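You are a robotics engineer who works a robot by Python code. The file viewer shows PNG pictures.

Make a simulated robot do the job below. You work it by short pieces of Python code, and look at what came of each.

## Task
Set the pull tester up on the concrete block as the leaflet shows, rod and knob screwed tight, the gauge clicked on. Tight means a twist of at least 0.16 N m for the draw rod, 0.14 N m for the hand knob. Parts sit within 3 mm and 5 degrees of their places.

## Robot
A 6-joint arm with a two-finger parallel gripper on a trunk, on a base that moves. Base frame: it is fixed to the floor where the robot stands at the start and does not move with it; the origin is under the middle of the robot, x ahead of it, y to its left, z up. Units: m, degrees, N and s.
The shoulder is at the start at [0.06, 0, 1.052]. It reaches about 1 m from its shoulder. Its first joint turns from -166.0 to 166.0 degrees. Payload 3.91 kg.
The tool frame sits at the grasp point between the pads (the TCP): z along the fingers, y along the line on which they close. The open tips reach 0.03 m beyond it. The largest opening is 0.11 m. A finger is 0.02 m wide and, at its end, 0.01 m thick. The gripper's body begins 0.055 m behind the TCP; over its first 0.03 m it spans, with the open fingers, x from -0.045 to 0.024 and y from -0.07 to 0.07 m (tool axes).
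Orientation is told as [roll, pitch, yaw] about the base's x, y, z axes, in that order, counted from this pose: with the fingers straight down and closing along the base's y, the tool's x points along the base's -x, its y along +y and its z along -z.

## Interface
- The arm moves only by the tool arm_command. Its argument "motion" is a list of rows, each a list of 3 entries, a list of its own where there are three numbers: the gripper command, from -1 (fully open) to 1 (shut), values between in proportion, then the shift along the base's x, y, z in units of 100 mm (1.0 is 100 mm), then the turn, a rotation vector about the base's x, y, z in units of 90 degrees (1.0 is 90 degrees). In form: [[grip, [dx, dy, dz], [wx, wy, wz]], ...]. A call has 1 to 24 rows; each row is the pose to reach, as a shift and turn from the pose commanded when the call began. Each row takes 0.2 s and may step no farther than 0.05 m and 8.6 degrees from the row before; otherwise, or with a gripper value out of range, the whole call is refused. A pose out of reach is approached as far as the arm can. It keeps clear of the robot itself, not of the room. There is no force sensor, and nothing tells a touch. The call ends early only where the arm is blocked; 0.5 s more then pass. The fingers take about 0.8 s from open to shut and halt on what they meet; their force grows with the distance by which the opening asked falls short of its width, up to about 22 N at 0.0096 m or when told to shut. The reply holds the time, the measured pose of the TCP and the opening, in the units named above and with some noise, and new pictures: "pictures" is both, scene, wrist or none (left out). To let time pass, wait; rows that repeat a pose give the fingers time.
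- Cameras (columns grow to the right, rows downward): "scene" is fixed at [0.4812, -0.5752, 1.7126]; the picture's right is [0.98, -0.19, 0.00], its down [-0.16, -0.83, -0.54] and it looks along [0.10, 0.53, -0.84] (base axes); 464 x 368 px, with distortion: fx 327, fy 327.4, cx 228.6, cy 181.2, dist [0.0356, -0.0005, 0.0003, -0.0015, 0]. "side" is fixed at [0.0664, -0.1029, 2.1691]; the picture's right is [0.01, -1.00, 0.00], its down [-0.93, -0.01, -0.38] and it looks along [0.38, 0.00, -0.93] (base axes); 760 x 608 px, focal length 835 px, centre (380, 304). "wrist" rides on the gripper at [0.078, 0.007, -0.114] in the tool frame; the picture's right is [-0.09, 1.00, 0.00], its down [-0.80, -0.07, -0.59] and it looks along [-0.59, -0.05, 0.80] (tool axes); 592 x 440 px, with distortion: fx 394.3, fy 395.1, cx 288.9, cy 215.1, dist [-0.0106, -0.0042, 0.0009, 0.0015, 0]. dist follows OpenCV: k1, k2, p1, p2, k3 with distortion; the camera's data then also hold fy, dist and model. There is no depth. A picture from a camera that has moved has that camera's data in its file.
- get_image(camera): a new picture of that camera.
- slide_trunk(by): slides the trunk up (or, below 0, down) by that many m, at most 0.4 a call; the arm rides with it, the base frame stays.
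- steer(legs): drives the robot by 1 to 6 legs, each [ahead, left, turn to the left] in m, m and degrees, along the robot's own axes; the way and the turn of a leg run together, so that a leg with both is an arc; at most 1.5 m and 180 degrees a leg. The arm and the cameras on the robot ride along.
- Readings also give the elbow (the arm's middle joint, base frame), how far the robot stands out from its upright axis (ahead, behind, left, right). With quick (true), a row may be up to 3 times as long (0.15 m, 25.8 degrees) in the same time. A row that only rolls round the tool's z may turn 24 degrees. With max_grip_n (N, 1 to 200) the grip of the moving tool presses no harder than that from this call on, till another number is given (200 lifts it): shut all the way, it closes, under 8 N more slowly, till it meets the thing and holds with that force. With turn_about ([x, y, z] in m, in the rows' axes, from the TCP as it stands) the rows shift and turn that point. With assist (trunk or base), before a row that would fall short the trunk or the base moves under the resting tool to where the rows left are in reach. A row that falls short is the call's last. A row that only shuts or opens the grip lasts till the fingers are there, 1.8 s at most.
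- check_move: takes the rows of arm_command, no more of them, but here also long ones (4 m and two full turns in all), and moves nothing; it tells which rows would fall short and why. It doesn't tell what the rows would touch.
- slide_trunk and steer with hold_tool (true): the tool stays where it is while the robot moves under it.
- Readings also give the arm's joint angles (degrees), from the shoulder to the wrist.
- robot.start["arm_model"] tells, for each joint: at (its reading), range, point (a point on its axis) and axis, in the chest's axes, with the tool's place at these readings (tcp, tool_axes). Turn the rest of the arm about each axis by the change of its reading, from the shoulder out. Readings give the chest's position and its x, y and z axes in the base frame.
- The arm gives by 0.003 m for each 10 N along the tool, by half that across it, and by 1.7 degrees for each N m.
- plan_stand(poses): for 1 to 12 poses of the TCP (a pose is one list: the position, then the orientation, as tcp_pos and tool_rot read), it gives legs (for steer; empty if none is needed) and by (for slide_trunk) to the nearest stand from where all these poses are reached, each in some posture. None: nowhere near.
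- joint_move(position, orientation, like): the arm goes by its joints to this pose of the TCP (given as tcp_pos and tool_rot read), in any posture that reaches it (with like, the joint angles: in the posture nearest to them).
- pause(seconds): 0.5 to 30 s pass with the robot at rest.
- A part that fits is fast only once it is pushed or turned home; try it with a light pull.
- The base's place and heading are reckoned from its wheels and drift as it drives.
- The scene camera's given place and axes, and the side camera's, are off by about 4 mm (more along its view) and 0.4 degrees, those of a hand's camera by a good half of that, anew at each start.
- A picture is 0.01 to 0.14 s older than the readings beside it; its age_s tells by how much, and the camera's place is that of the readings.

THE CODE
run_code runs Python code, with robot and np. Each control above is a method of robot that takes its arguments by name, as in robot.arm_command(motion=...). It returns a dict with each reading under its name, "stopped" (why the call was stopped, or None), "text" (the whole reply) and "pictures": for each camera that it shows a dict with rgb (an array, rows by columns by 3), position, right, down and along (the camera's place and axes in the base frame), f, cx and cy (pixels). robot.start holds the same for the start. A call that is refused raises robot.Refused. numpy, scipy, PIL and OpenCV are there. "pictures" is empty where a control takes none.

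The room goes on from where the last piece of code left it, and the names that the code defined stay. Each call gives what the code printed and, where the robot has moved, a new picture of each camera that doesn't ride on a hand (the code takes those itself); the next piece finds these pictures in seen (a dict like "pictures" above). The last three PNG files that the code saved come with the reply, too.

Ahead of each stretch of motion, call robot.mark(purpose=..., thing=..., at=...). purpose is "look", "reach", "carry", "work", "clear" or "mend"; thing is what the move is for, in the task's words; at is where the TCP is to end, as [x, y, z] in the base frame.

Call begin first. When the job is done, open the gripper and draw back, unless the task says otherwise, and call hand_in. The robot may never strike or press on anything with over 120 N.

Request:
begin()

```text
The code runs in /workdir/runs/start0.
time_s: 0.0
tcp_pos: [0.281, 0.3909, 1.0956]
tool_rot: [-0.1, 0.0, -0.1]
grip_width: 0.1102
joint angles: [-68.7, 22.7, 0.0, 86.6, 0.0, 70.6, 68.7]
elbow: [0.105, 0.1107, 1.4689]
trunk travel left (down, up): [-0.467, 0.073]
robot x, y, heading: [0.0, -0.002, -0.1]
stands out: [0.328, 0.28, 0.464, 0.28]
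chest position: [-0.0016, 0.0014, 1.0527]
chest axes: [[1.0, 0.0, -0.0001], [0.0, 1.0, -0.0012], [0.0001, 0.0012, 1.0]]
at 0 s; pictures: scene, side
```

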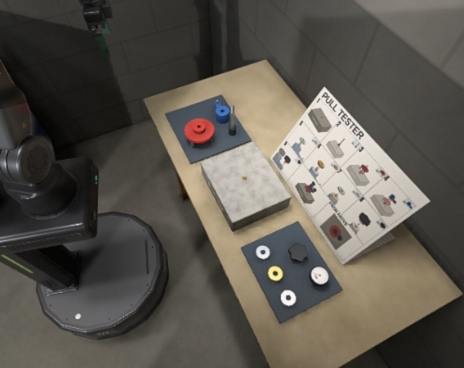

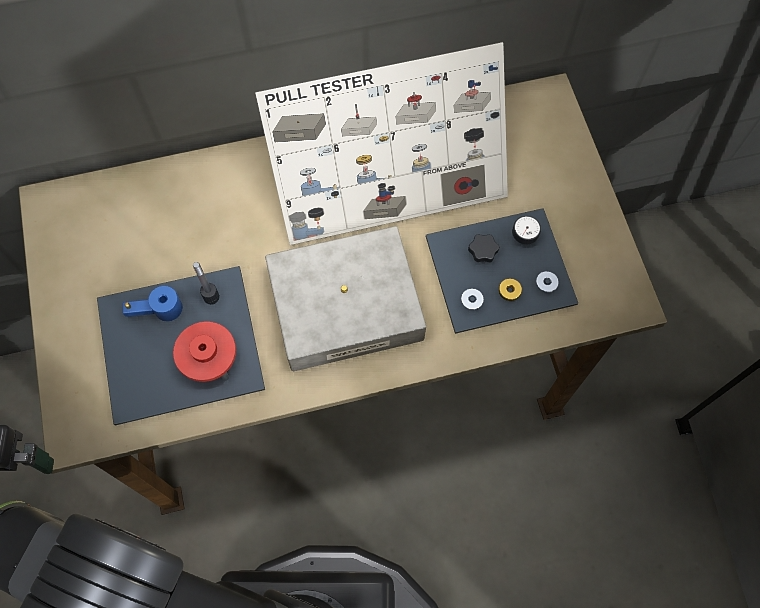

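```python
import numpy as np, cv2, json
from PIL import Image
print({k:(v if k!='pictures' else list(v.keys())) for k,v in robot.start.items()})
r=robot.get_image(camera='side'); side=r['pictures']['side']
print({k:v for k,v in side.items() if k!='rgb'})
def crop(img,x0,y0,x1,y1,s,name):
    im=Image.fromarray(img[y0:y1,x0:x1]).resize((int((x1-x0)*s),int((y1-y0)*s)),Image.LANCZOS); im.save(name)
# average several frames
fr=[robot.get_image(camera='side')['pictures']['side']['rgb'].astype(float) for _ in range(8)]
sideavg=np.clip(np.mean(fr,0),0,255).astype(np.uint8)
crop(sideavg,245,30,520,250,5,'a.png')
crop(sideavg,85,240,285,430,6,'b.png')
crop(sideavg,410,195,590,340,7,'c.png')
```

```text
{'stopped': None, 'text': 'time_s: 0.0\ntcp_pos: [0.281, 0.3909, 1.0956]\ntool_rot: [-0.1, 0.0, -0.1]\ngrip_width: 0.1102\njoint angles: [-68.7, 22.7, 0.0, 86.6, 0.0, 70.6, 68.7]\nelbow: [0.105, 0.1107, 1.4689]\ntrunk travel left (down, up): [-0.467, 0.073]\nrobot x, y, heading: [0.0, -0.002, -0.1]\nstands out: [0.328, 0.28, 0.464, 0.28]\nchest position: [-0.0016, 0.0014, 1.0527]\nchest axes: [[1.0, 0.0, -0.0001], [0.0, 1.0, -0.0012], [0.0001, 0.0012, 1.0]]', 'time_s': 0.0, 'tcp_pos': [0.281, 0.3909, 1.0956], 'tool_rot': [-0.1, 0.0, -0.1], 'grip_width': 0.1102, 'joint angles': [-68.7, 22.7, 0.0, 86.6, 0.0, 70.6, 68.7], 'elbow': [0.105, 0.1107, 1.4689], 'trunk travel left (down, up)': [-0.467, 0.073], 'robot x, y, heading': [0.0, -0.002, -0.1], 'stands out': [0.328, 0.28, 0.464, 0.28], 'chest position': [-0.0016, 0.0014, 1.0527], 'chest axes': [[1.0, 0.0, -0.0001], [0.0, 1.0, -0.0012], [0.0001, 0.0012, 1.0]], 'pictures': ['scene', 'wrist', 'side'], 'arm_model': {'at': [-68.66, 22.71, 0.0, 86.63, 0.0, 70.65, 68.66], 'range': [[-164.0, 164.0], [-84.0, 118.0], [0.0, 0.0], [2.0, 152.0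], [-164.0, 164.0], [-115.0, 115.0], [-172.0, 172.0]], 'point': [[0.0599, -0.0011, -0.1799], [0.0599, -0.0013, 0.0001], [0.078, 0.045, 0.1192], [0.1035, 0.1099, 0.4162], [0.1371, 0.1958, 0.331], [0.2817, 0.3874, 0.2502], [0.2818, 0.3875, 0.1802]], 'axis': [[0.0001, 0.0012, -1.0], [-0.9315, 0.3638, 0.0004], [0.0, 0.0, 0.0], [-0.9315, 0.3638, 0.0004], [0.3433, 0.8793, -0.3301], [-0.9315, 0.3639, 0.0004], [0.0001, 0.0014, -1.0]], 'slides': [False, False, False, False, False, False, False], 'tcp': [0.2818, 0.3877, 0.0452], 'tool_axes': [[-1.0, 0.0, -0.0001], [0.0, 1.0, 0.0014], [0.0001, 0.0014, -1.0]]}}
{'position': array([ 0.0664, -0.1029,  2.1691]), 'right': array([ 0.0104, -0.9999,  0.    ]), 'down': array([-0.9252, -0.0096, -0.3792]), 'along': array([ 0.3792,  0.0039, -0.9253]), 'f': 835.2, 'cx': 380.0, 'cy': 304.0, 'age_s': 0.034}
at 0 s; pictures: a.png, b.png, c.png
```

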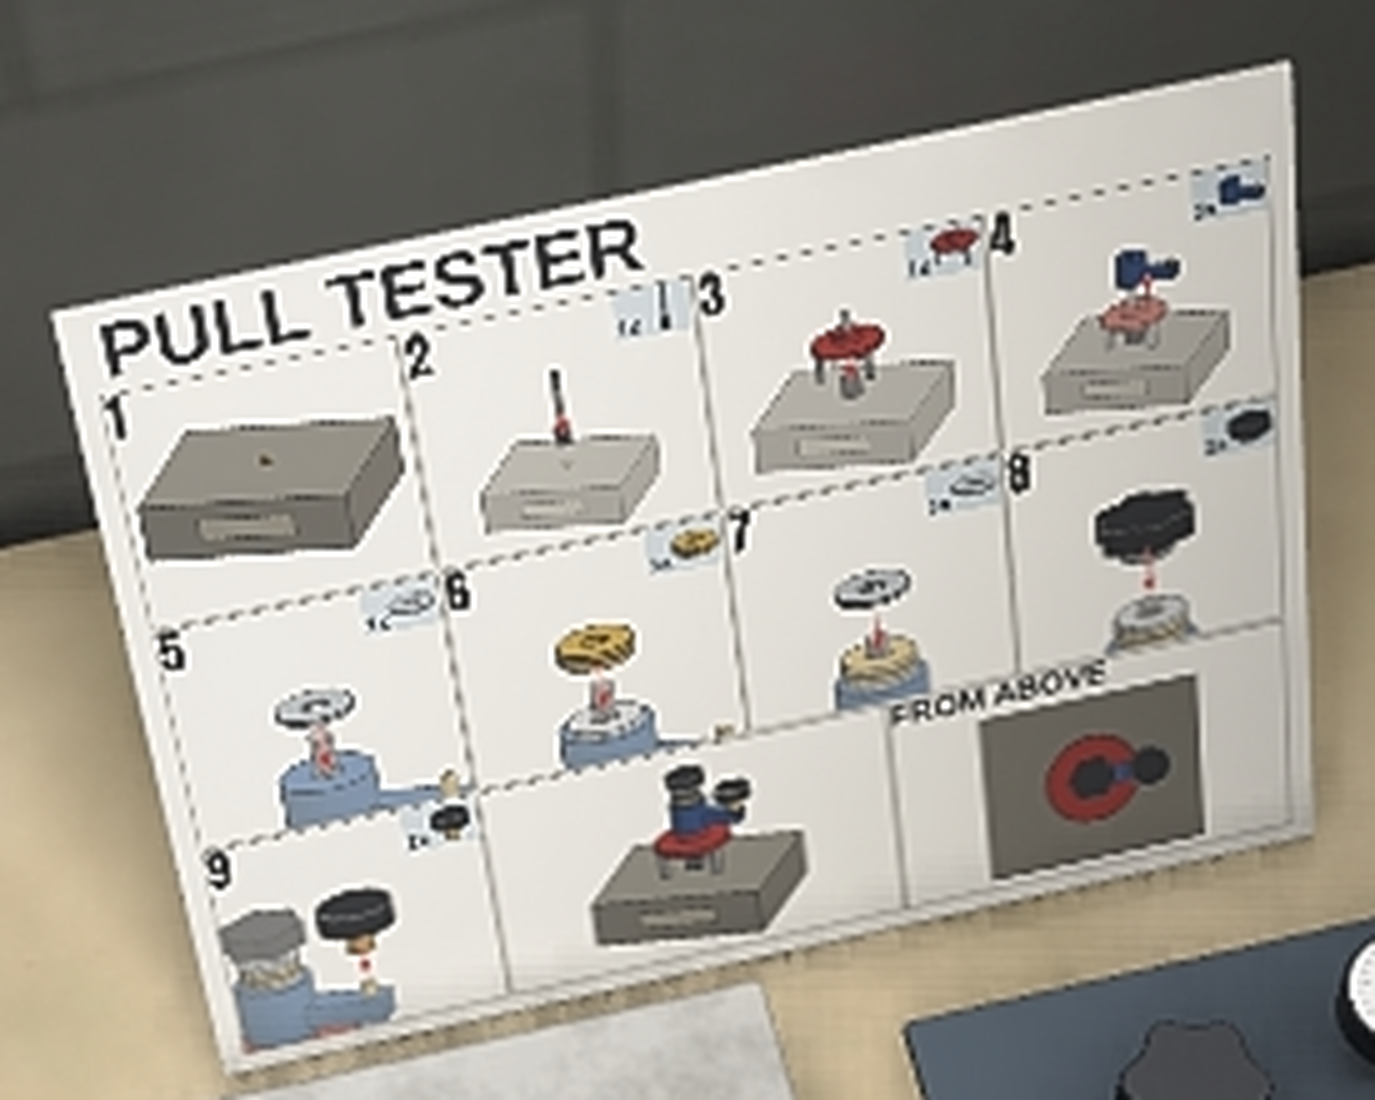

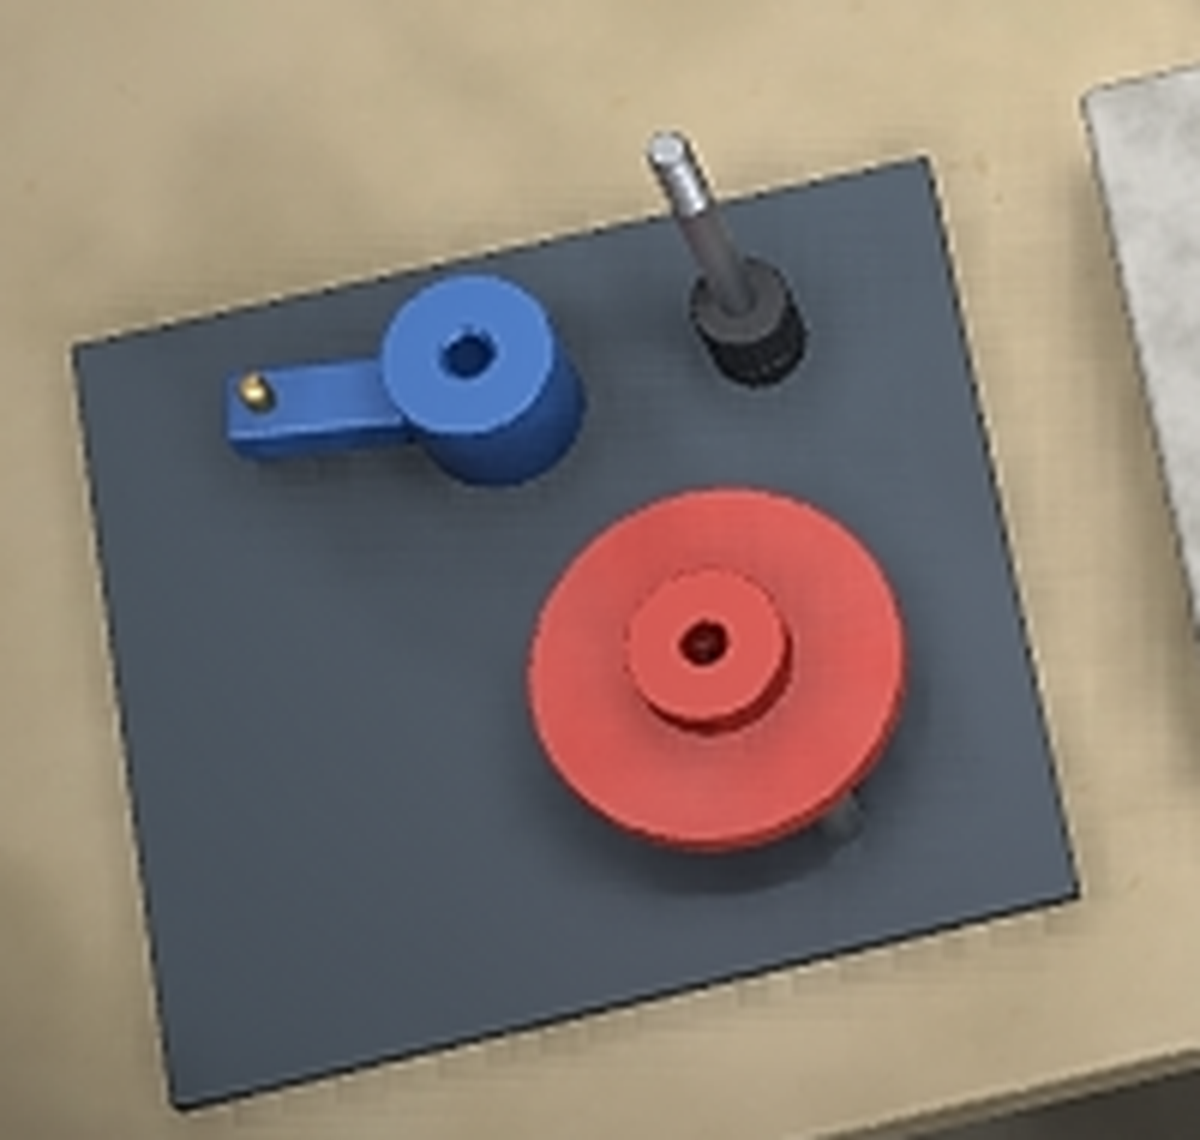

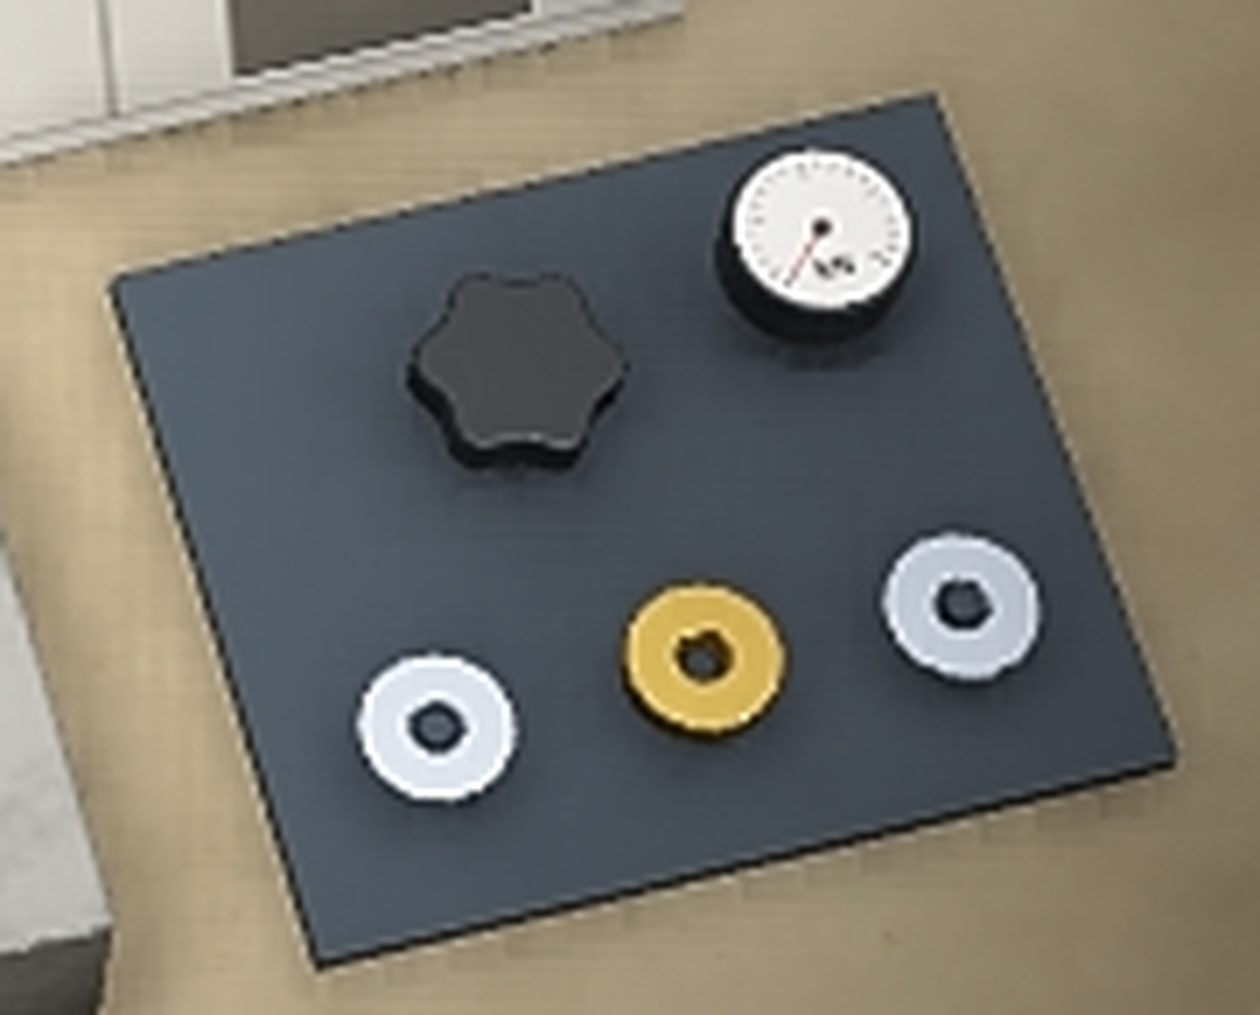

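```python
def avg(cam,n=8):
    ps=[robot.get_image(camera=cam)['pictures'][cam] for _ in range(n)]
    p=dict(ps[-1]); p['rgb']=np.clip(np.mean([q['rgb'].astype(float) for q in ps],0),0,255).astype(np.uint8)
    for k in ['position','right','down','along']:
        p[k]=np.mean([q[k] for q in ps],0)
    return p
scene=avg('scene'); side=avg('side'); w0=avg('wrist')
print({k:v for k,v in scene.items() if k!='rgb'})
print({k:v for k,v in w0.items() if k!='rgb'})
crop(scene['rgb'],150,80,310,240,7,'a.png')
crop(scene['rgb'],230,80,440,330,5,'b.png')
crop(w0['rgb'],0,0,592,440,2,'c.png')
```

```text
{'position': array([ 0.4812, -0.5752,  1.7126]), 'right': array([ 0.9812, -0.1928,  0.    ]), 'down': array([-0.1626, -0.8278, -0.5369]), 'along': array([ 0.1035,  0.5269, -0.8436]), 'f': 327.0, 'cx': 228.6, 'cy': 181.2, 'fy': 327.4, 'dist': array([ 0.0356, -0.0005,  0.0003, -0.0015,  0.    ]), 'model': 'radial', 'age_s': 0.063}
{'position': array([0.2048, 0.3969, 1.2097]), 'right': array([ 8.720e-02,  9.962e-01, -7.000e-04]), 'down': array([ 0.8018, -0.0697,  0.5936]), 'along': array([ 0.5912, -0.0523, -0.8049]), 'f': 394.3, 'cx': 288.9, 'cy': 215.1, 'fy': 395.1, 'dist': array([-0.0106, -0.0042,  0.0009,  0.0015,  0.    ]), 'model': 'radial', 'age_s': 0.043}
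at 0 s; pictures: a.png, b.png, c.png
```

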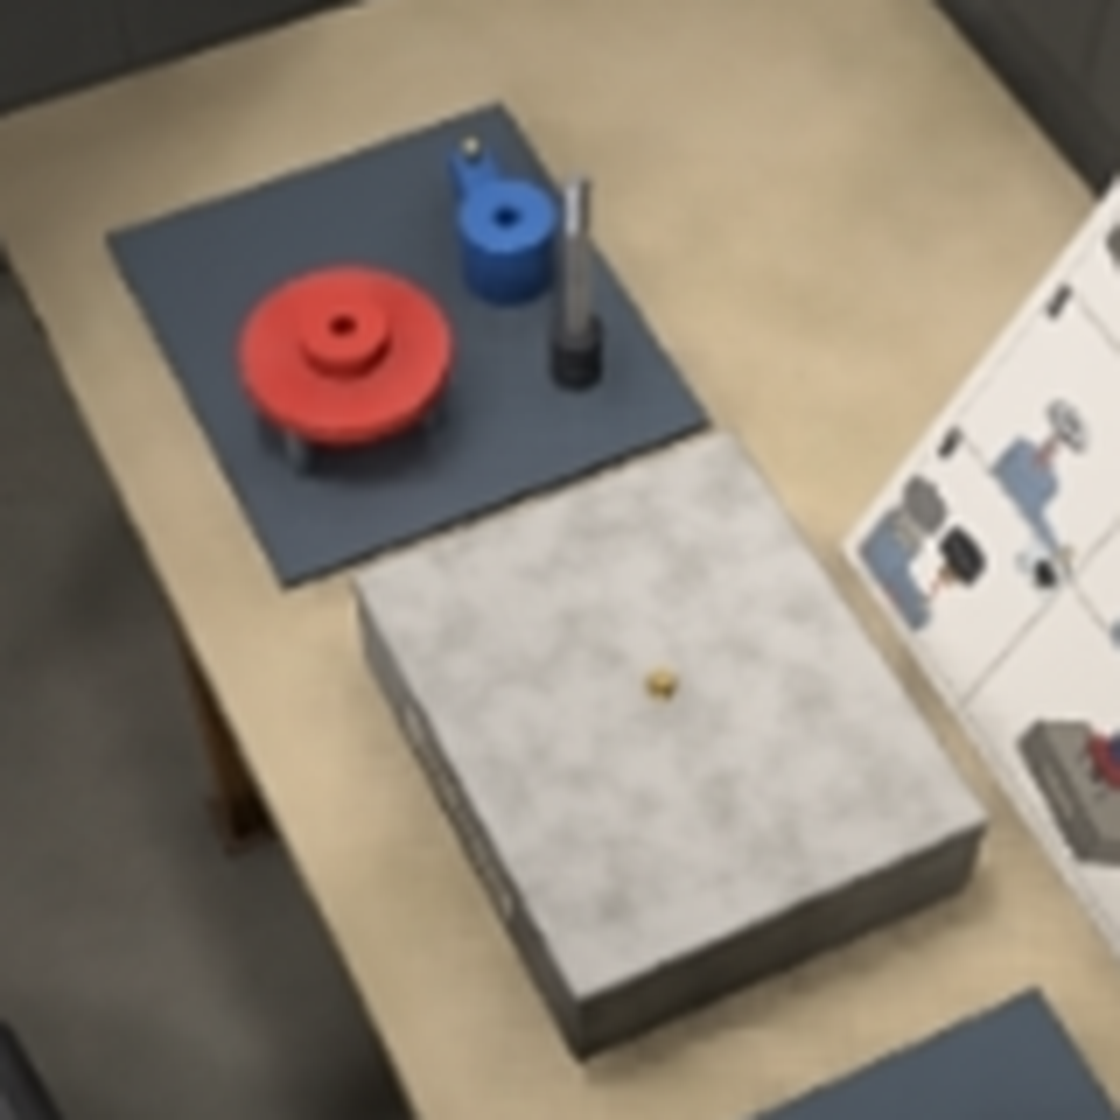

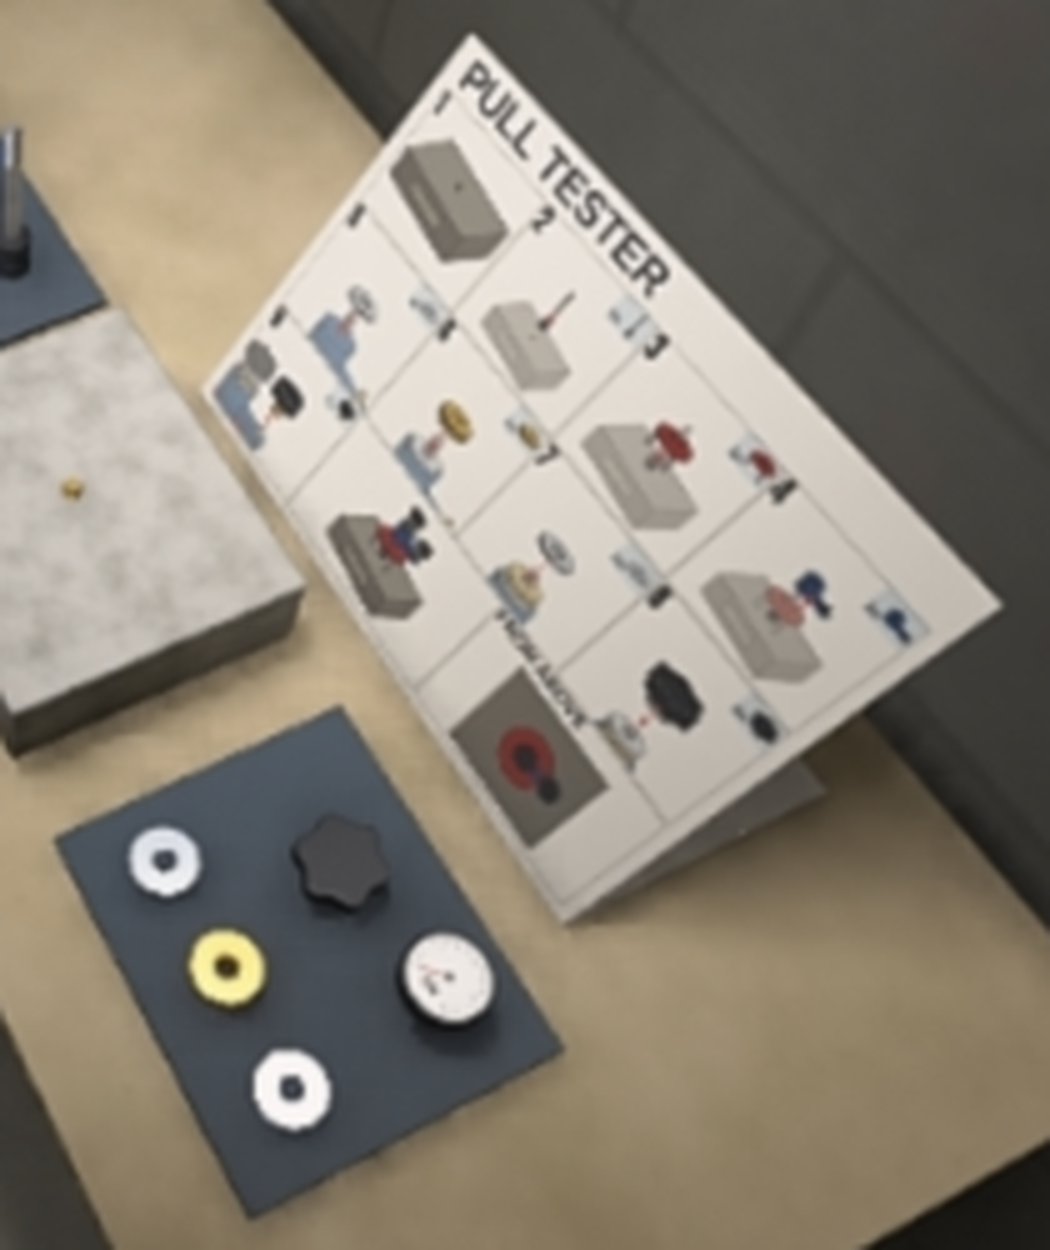

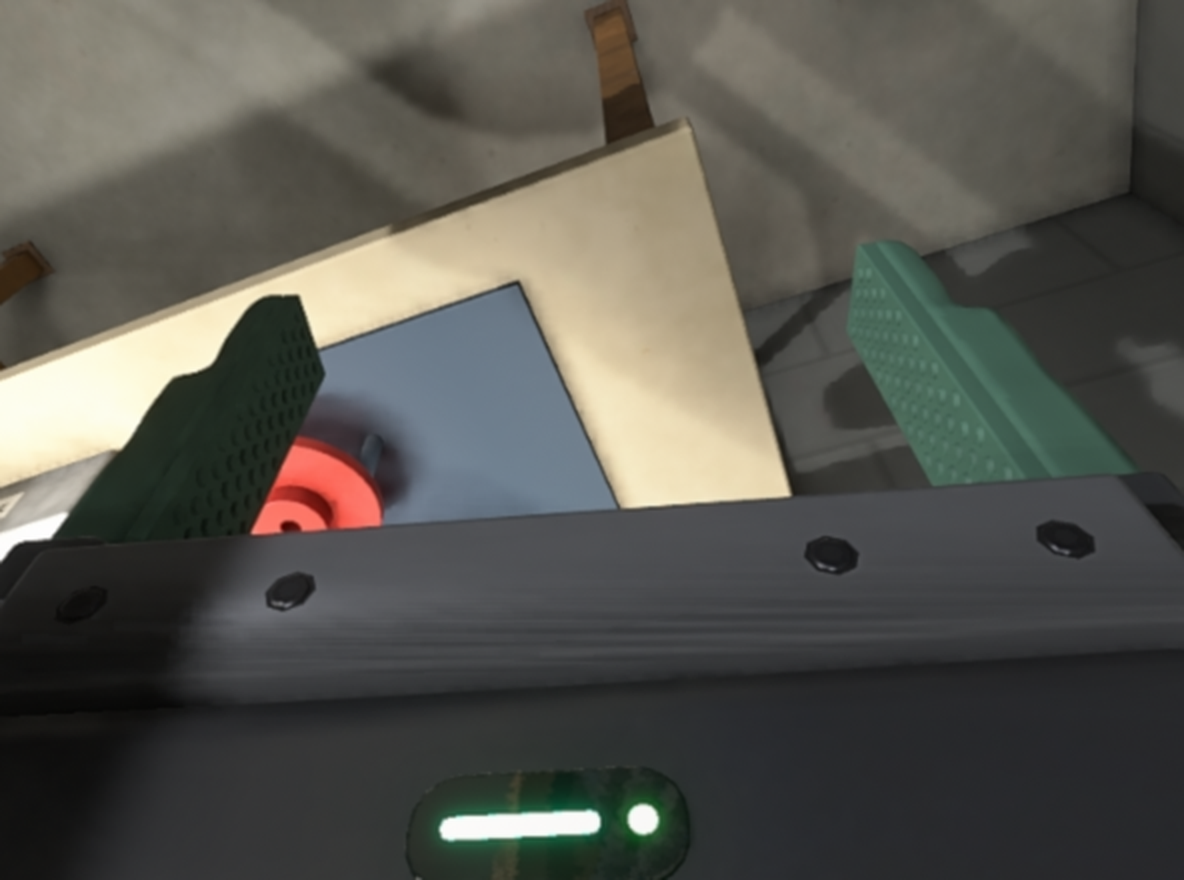

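```python
def KD(p):
    K=np.array([[p['f'],0,p['cx']],[0,p.get('fy',p['f']),p['cy']],[0,0,1.]])
    return K,np.array(p.get('dist',np.zeros(5)),float)
def Rc(p):
    R=np.array([p['right'],p['down'],p['along']],float)
    u,s,vt=np.linalg.svd(R); return u@vt
def proj(p,X):
    X=np.atleast_2d(np.array(X,float)); K,D=KD(p)
    Xc=(X-p['position'])@Rc(p).T
    uv,_=cv2.projectPoints(Xc.reshape(-1,1,3),np.zeros(3),np.zeros(3),K,D)
    return uv.reshape(-1,2)
def ray(p,uv):
    K,D=KD(p)
    n=cv2.undistortPoints(np.array(uv,float).reshape(-1,1,2),K,D).reshape(-1,2)
    d=np.c_[n,np.ones(len(n))]@Rc(p)
    d/=np.linalg.norm(d,axis=1)[:,None]
    return d
def onz(p,uv,z):
    d=ray(p,uv); t=(z-p['position'][2])/d[:,2]
    o=p['position']+d*t[:,None]
    return o[0] if len(o)==1 else o
def tri(obs):
    A=np.zeros((3,3));b=np.zeros(3)
    for p,uv in obs:
        d=ray(p,uv)[0]; M=np.eye(3)-np.outer(d,d); A+=M; b+=M@p['position']
    X=np.linalg.solve(A,b)
    return X,[np.round(proj(p,X)[0]-np.array(uv),2) for p,uv in obs]
def C(x0,y0,s,u,v): return (x0+(u+0.5)/s-0.5, y0+(v+0.5)/s-0.5)
sL=lambda u,v:C(85,240,6,u,v); sR=lambda u,v:C(410,195,7,u,v)
cA=lambda u,v:C(150,80,7,u,v); cB=lambda u,v:C(230,80,5,u,v)
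pts={
'matL_farleft':(sL(73,346),cA(500,101)),
'matL_farright':(sL(927,156),cA(709,421)),
'matL_nearright':(sL(1079,890),cA(287,585)),
'matL_nearleft':(sL(177,1104),cA(106,237)),
'bridge top':(sL(704,642),cA(343,325)),
'cell top':(sL(468,353),cA(507,216)),
'nipple':(sL(253,388),cA(471,145)),
'rod top':(sL(666,151),cA(577,183)),
'matR_farleft':(sR(110,281),cB(342,705)),
'matR_farright':(sR(935,92),cB(564,1048)),
'matR_nearright':(sR(1178,757),cB(251,1218)),
'matR_nearleft':(sR(319,964),cB(54,840)),
'w1':(sR(437,727),cB(164,860)),
'brass':(sR(704,657),cB(227,967)),
'w2':(sR(962,604),cB(292,1089)),
'knob':(sR(520,360),cB(342,860)),
'gauge':(sR(821,228),cB(449,977)),
'stud':((344,288),cA(661,682)),
}
for k,(a,b) in pts.items():
    X,e=tri([(side,a),(scene,b)]); print(k,np.round(X,4),e)
crop(side['rgb'],255,215,435,380,7,'a.png')
```

```text
matL_farleft [0.642  0.4113 0.7902] [array([-0.46, -1.42]), array([-0.51,  0.44])]
matL_farright [0.7071 0.161  0.7881] [array([-0.29, -0.9 ]), array([-0.37,  0.3 ])]
matL_nearright [0.4776 0.1012 0.785 ] [array([-0.53, -1.16]), array([-0.48,  0.42])]
matL_nearleft [0.4115 0.3506 0.7882] [array([-0.49, -1.15]), array([-0.42,  0.36])]
bridge top [0.5259 0.1985 0.8589] [array([-0.45, -1.14]), array([-0.45,  0.39])]
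cell top [0.6229 0.2808 0.8328] [array([-0.42, -1.23]), array([-0.47,  0.4 ])]
nipple [0.6146 0.3443 0.8247] [array([-0.42, -1.25]), array([-0.46,  0.4 ])]
rod top [0.645  0.2067 0.9242] [array([-0.34, -1.08]), array([-0.43,  0.36])]
matR_farleft [ 0.7789 -0.1791  0.7791] [array([-0.42, -1.26]), array([-0.62,  0.49])]
matR_farright [ 0.8367 -0.4026  0.7794] [array([-0.21, -0.57]), array([-0.32,  0.26])]
matR_nearright [ 0.643  -0.4532  0.7779] [array([-0.09, -0.14]), array([-0.07,  0.08])]
matR_nearleft [ 0.5842 -0.2304  0.779 ] [array([-0.27, -0.51]), array([-0.25,  0.24])]
w1 [ 0.6429 -0.2606  0.7949] [array([-0.24, -0.5 ]), array([-0.25,  0.23])]
brass [ 0.6615 -0.329   0.7985] [array([-0.25, -0.49]), array([-0.25,  0.24])]
w2 [ 0.68   -0.3974  0.7913] [array([-0.19, -0.36]), array([-0.19,  0.19])]
knob [ 0.7415 -0.2841  0.8065] [array([-0.2, -0.5]), array([-0.26,  0.22])]
gauge [ 0.7753 -0.3622  0.8172] [array([-0.22, -0.54]), array([-0.3 ,  0.25])]
stud [ 0.6353 -0.0348  0.8553] [array([-0.32, -0.83]), array([-0.37,  0.32])]
at 0 s; pictures: a.png
```

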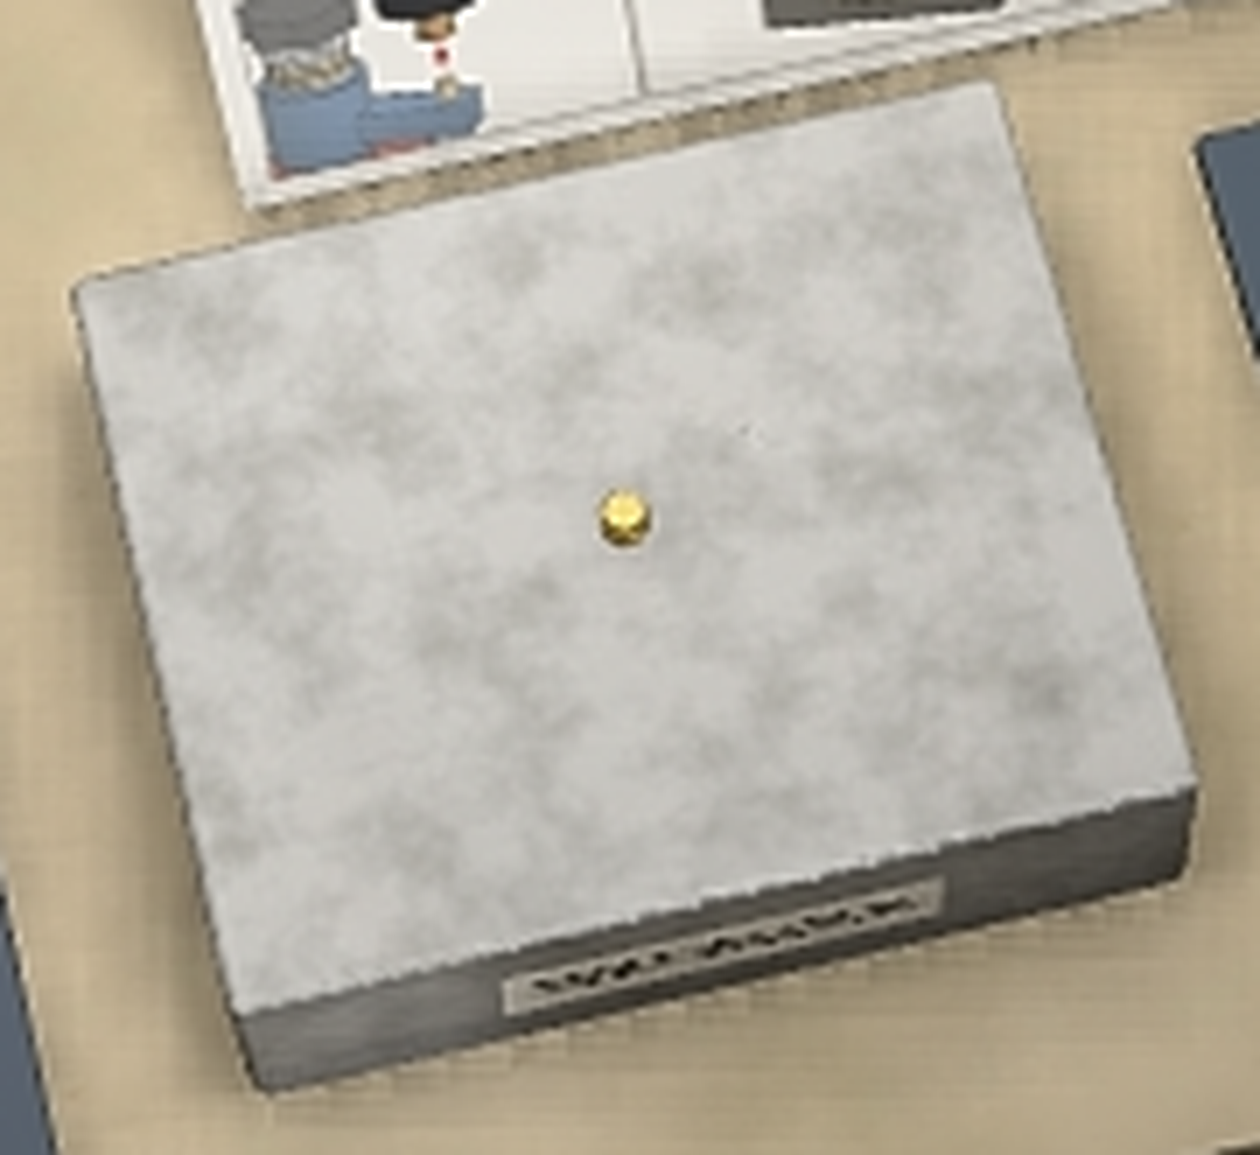

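```python
import time
rs=[robot.get_image(camera='wrist') for _ in range(12)]
print(rs[0].keys()); print(rs[0]['text'])
for r in rs: print(r.get('time_s'),r.get('tcp_pos'),r.get('tool_rot'),r.get('grip_width'),r['pictures']['wrist']['position'],r['pictures']['wrist']['along'])
sA=lambda u,v:C(245,30,5,u,v)
lc=[(sA(52,312),cB(471,33)),(sA(1291,60),cB(1003,604)),(sA(1313,836),cB(567,922)),(sA(228,1075),cB(202,388))]
LC=[]
for a,b in lc:
    X,e=tri([(side,a),(scene,b)]); print(np.round(X,4),e); LC.append(X)
LC=np.array(LC); W=np.linalg.norm(LC[1]-LC[0]);Hh=np.linalg.norm(LC[3]-LC[0]); print(W,Hh)
S=3600
M=cv2.getPerspectiveTransform(np.float32([a for a,b in lc]),np.float32([[0,0],[W*S,0],[W*S,Hh*S],[0,Hh*S]]))
leaf=cv2.warpPerspective(side['rgb'],M,(int(W*S),int(Hh*S)),flags=cv2.INTER_LANCZOS4)
Image.fromarray(leaf).save('a.png')
```

```text
dict_keys(['stopped', 'text', 'taken', 'pictures'])
taken
None None None None [0.2048 0.3969 1.2097] [ 0.5912 -0.0523 -0.8049]
None None None None [0.2048 0.3969 1.2097] [ 0.5912 -0.0523 -0.8049]
None None None None [0.2048 0.3969 1.2097] [ 0.5912 -0.0523 -0.8049]
None None None None [0.2048 0.3969 1.2097] [ 0.5912 -0.0523 -0.8049]
None None None None [0.2048 0.3969 1.2097] [ 0.5912 -0.0523 -0.8049]
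None None None None [0.2048 0.3969 1.2097] [ 0.5912 -0.0523 -0.8049]
None None None None [0.2048 0.3969 1.2097] [ 0.5912 -0.0523 -0.8049]
None None None None [0.2048 0.3969 1.2097] [ 0.5912 -0.0523 -0.8049]
None None None None [0.2048 0.3969 1.2097] [ 0.5912 -0.0523 -0.8049]
None None None None [0.2048 0.3969 1.2097] [ 0.5912 -0.0523 -0.8049]
None None None None [0.2048 0.3969 1.2097] [ 0.5912 -0.0523 -0.8049]
None None None None [0.2048 0.3969 1.2097] [ 0.5912 -0.0523 -0.8049]
[0.8983 0.1087 1.0475] [array([-0.21, -1.67]), array([-0.78,  0.58])]
[ 1.0089 -0.2989  1.0418] [array([-0.  , -1.74]), array([-1.23,  0.58])]
[ 0.8644 -0.3359  0.7758] [array([-0.57, -1.86]), array([-1.03,  0.76])]
[0.7535 0.0709 0.7866] [array([-0.58, -1.94]), array([-0.84,  0.67])]
0.42245694578809506 0.300792878557678
at 0 s; pictures: a.png
```

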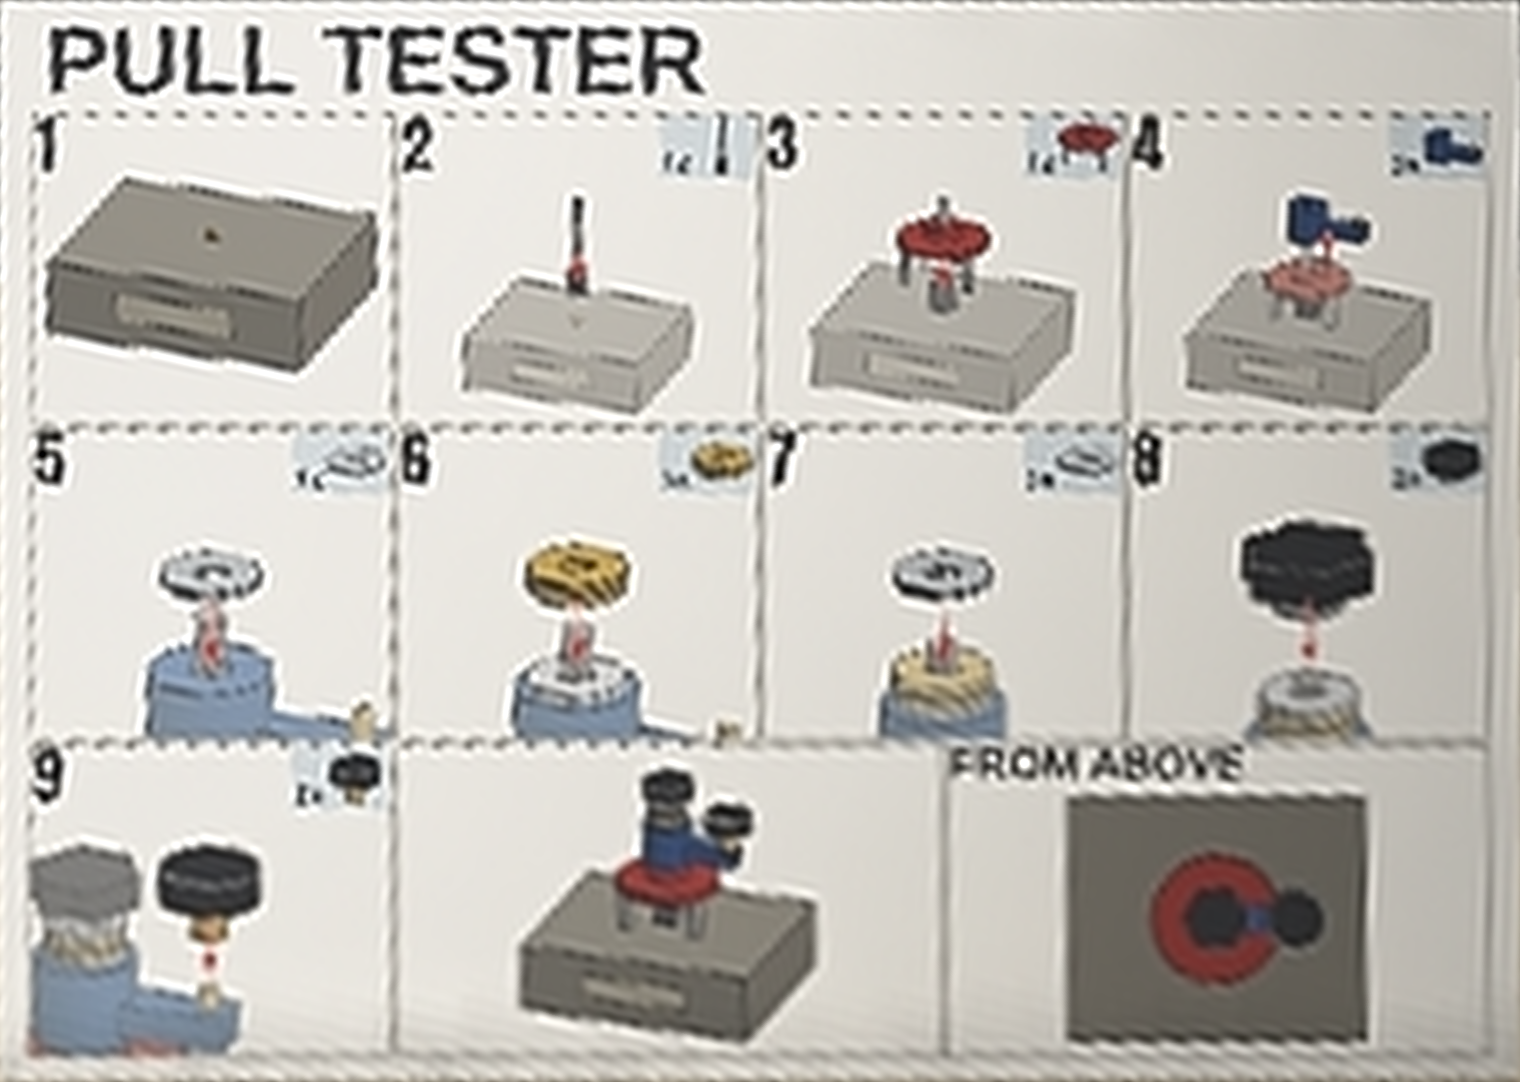

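```python
print(robot.start['pictures']['wrist']['position'],robot.start['pictures']['wrist']['along'])
r=robot.check_move(motion=[[0,[3.6,-1.85,-1.0],[0,0,0]]]); print(r)
r=robot.plan_stand(poses=[[0.645,0.207,0.9,0,0,0],[0.635,-0.035,1.1,0,0,0],[0.775,-0.362,0.81,0,0,0],[0.68,-0.397,0.81,0,0,0],[0.775,-0.362,1.0,0,0,0],[0.526,0.2,0.87,0,0,0]]); print(r)
crop(w0['rgb'],0,100,300,300,5,'a.png')
crop(w0['rgb'],230,40,592,300,4,'b.png')
crop(side['rgb'],0,400,120,500,8,'c.png')
```

```text
[0.2048 0.3969 1.2097] [ 0.5912 -0.0523 -0.8049]
{'stopped': None, 'text': 'every row is in reach', 'every row is in reach': '', 'pictures': {}}
{'stopped': None, 'text': 'legs: [[0.15, -0.15, 0.0]]\nby: 0.0', 'legs': [[0.15, -0.15, 0.0]], 'by': 0.0, 'pictures': {}}
at 0 s; pictures: scene, side, a.png, b.png, c.png
```

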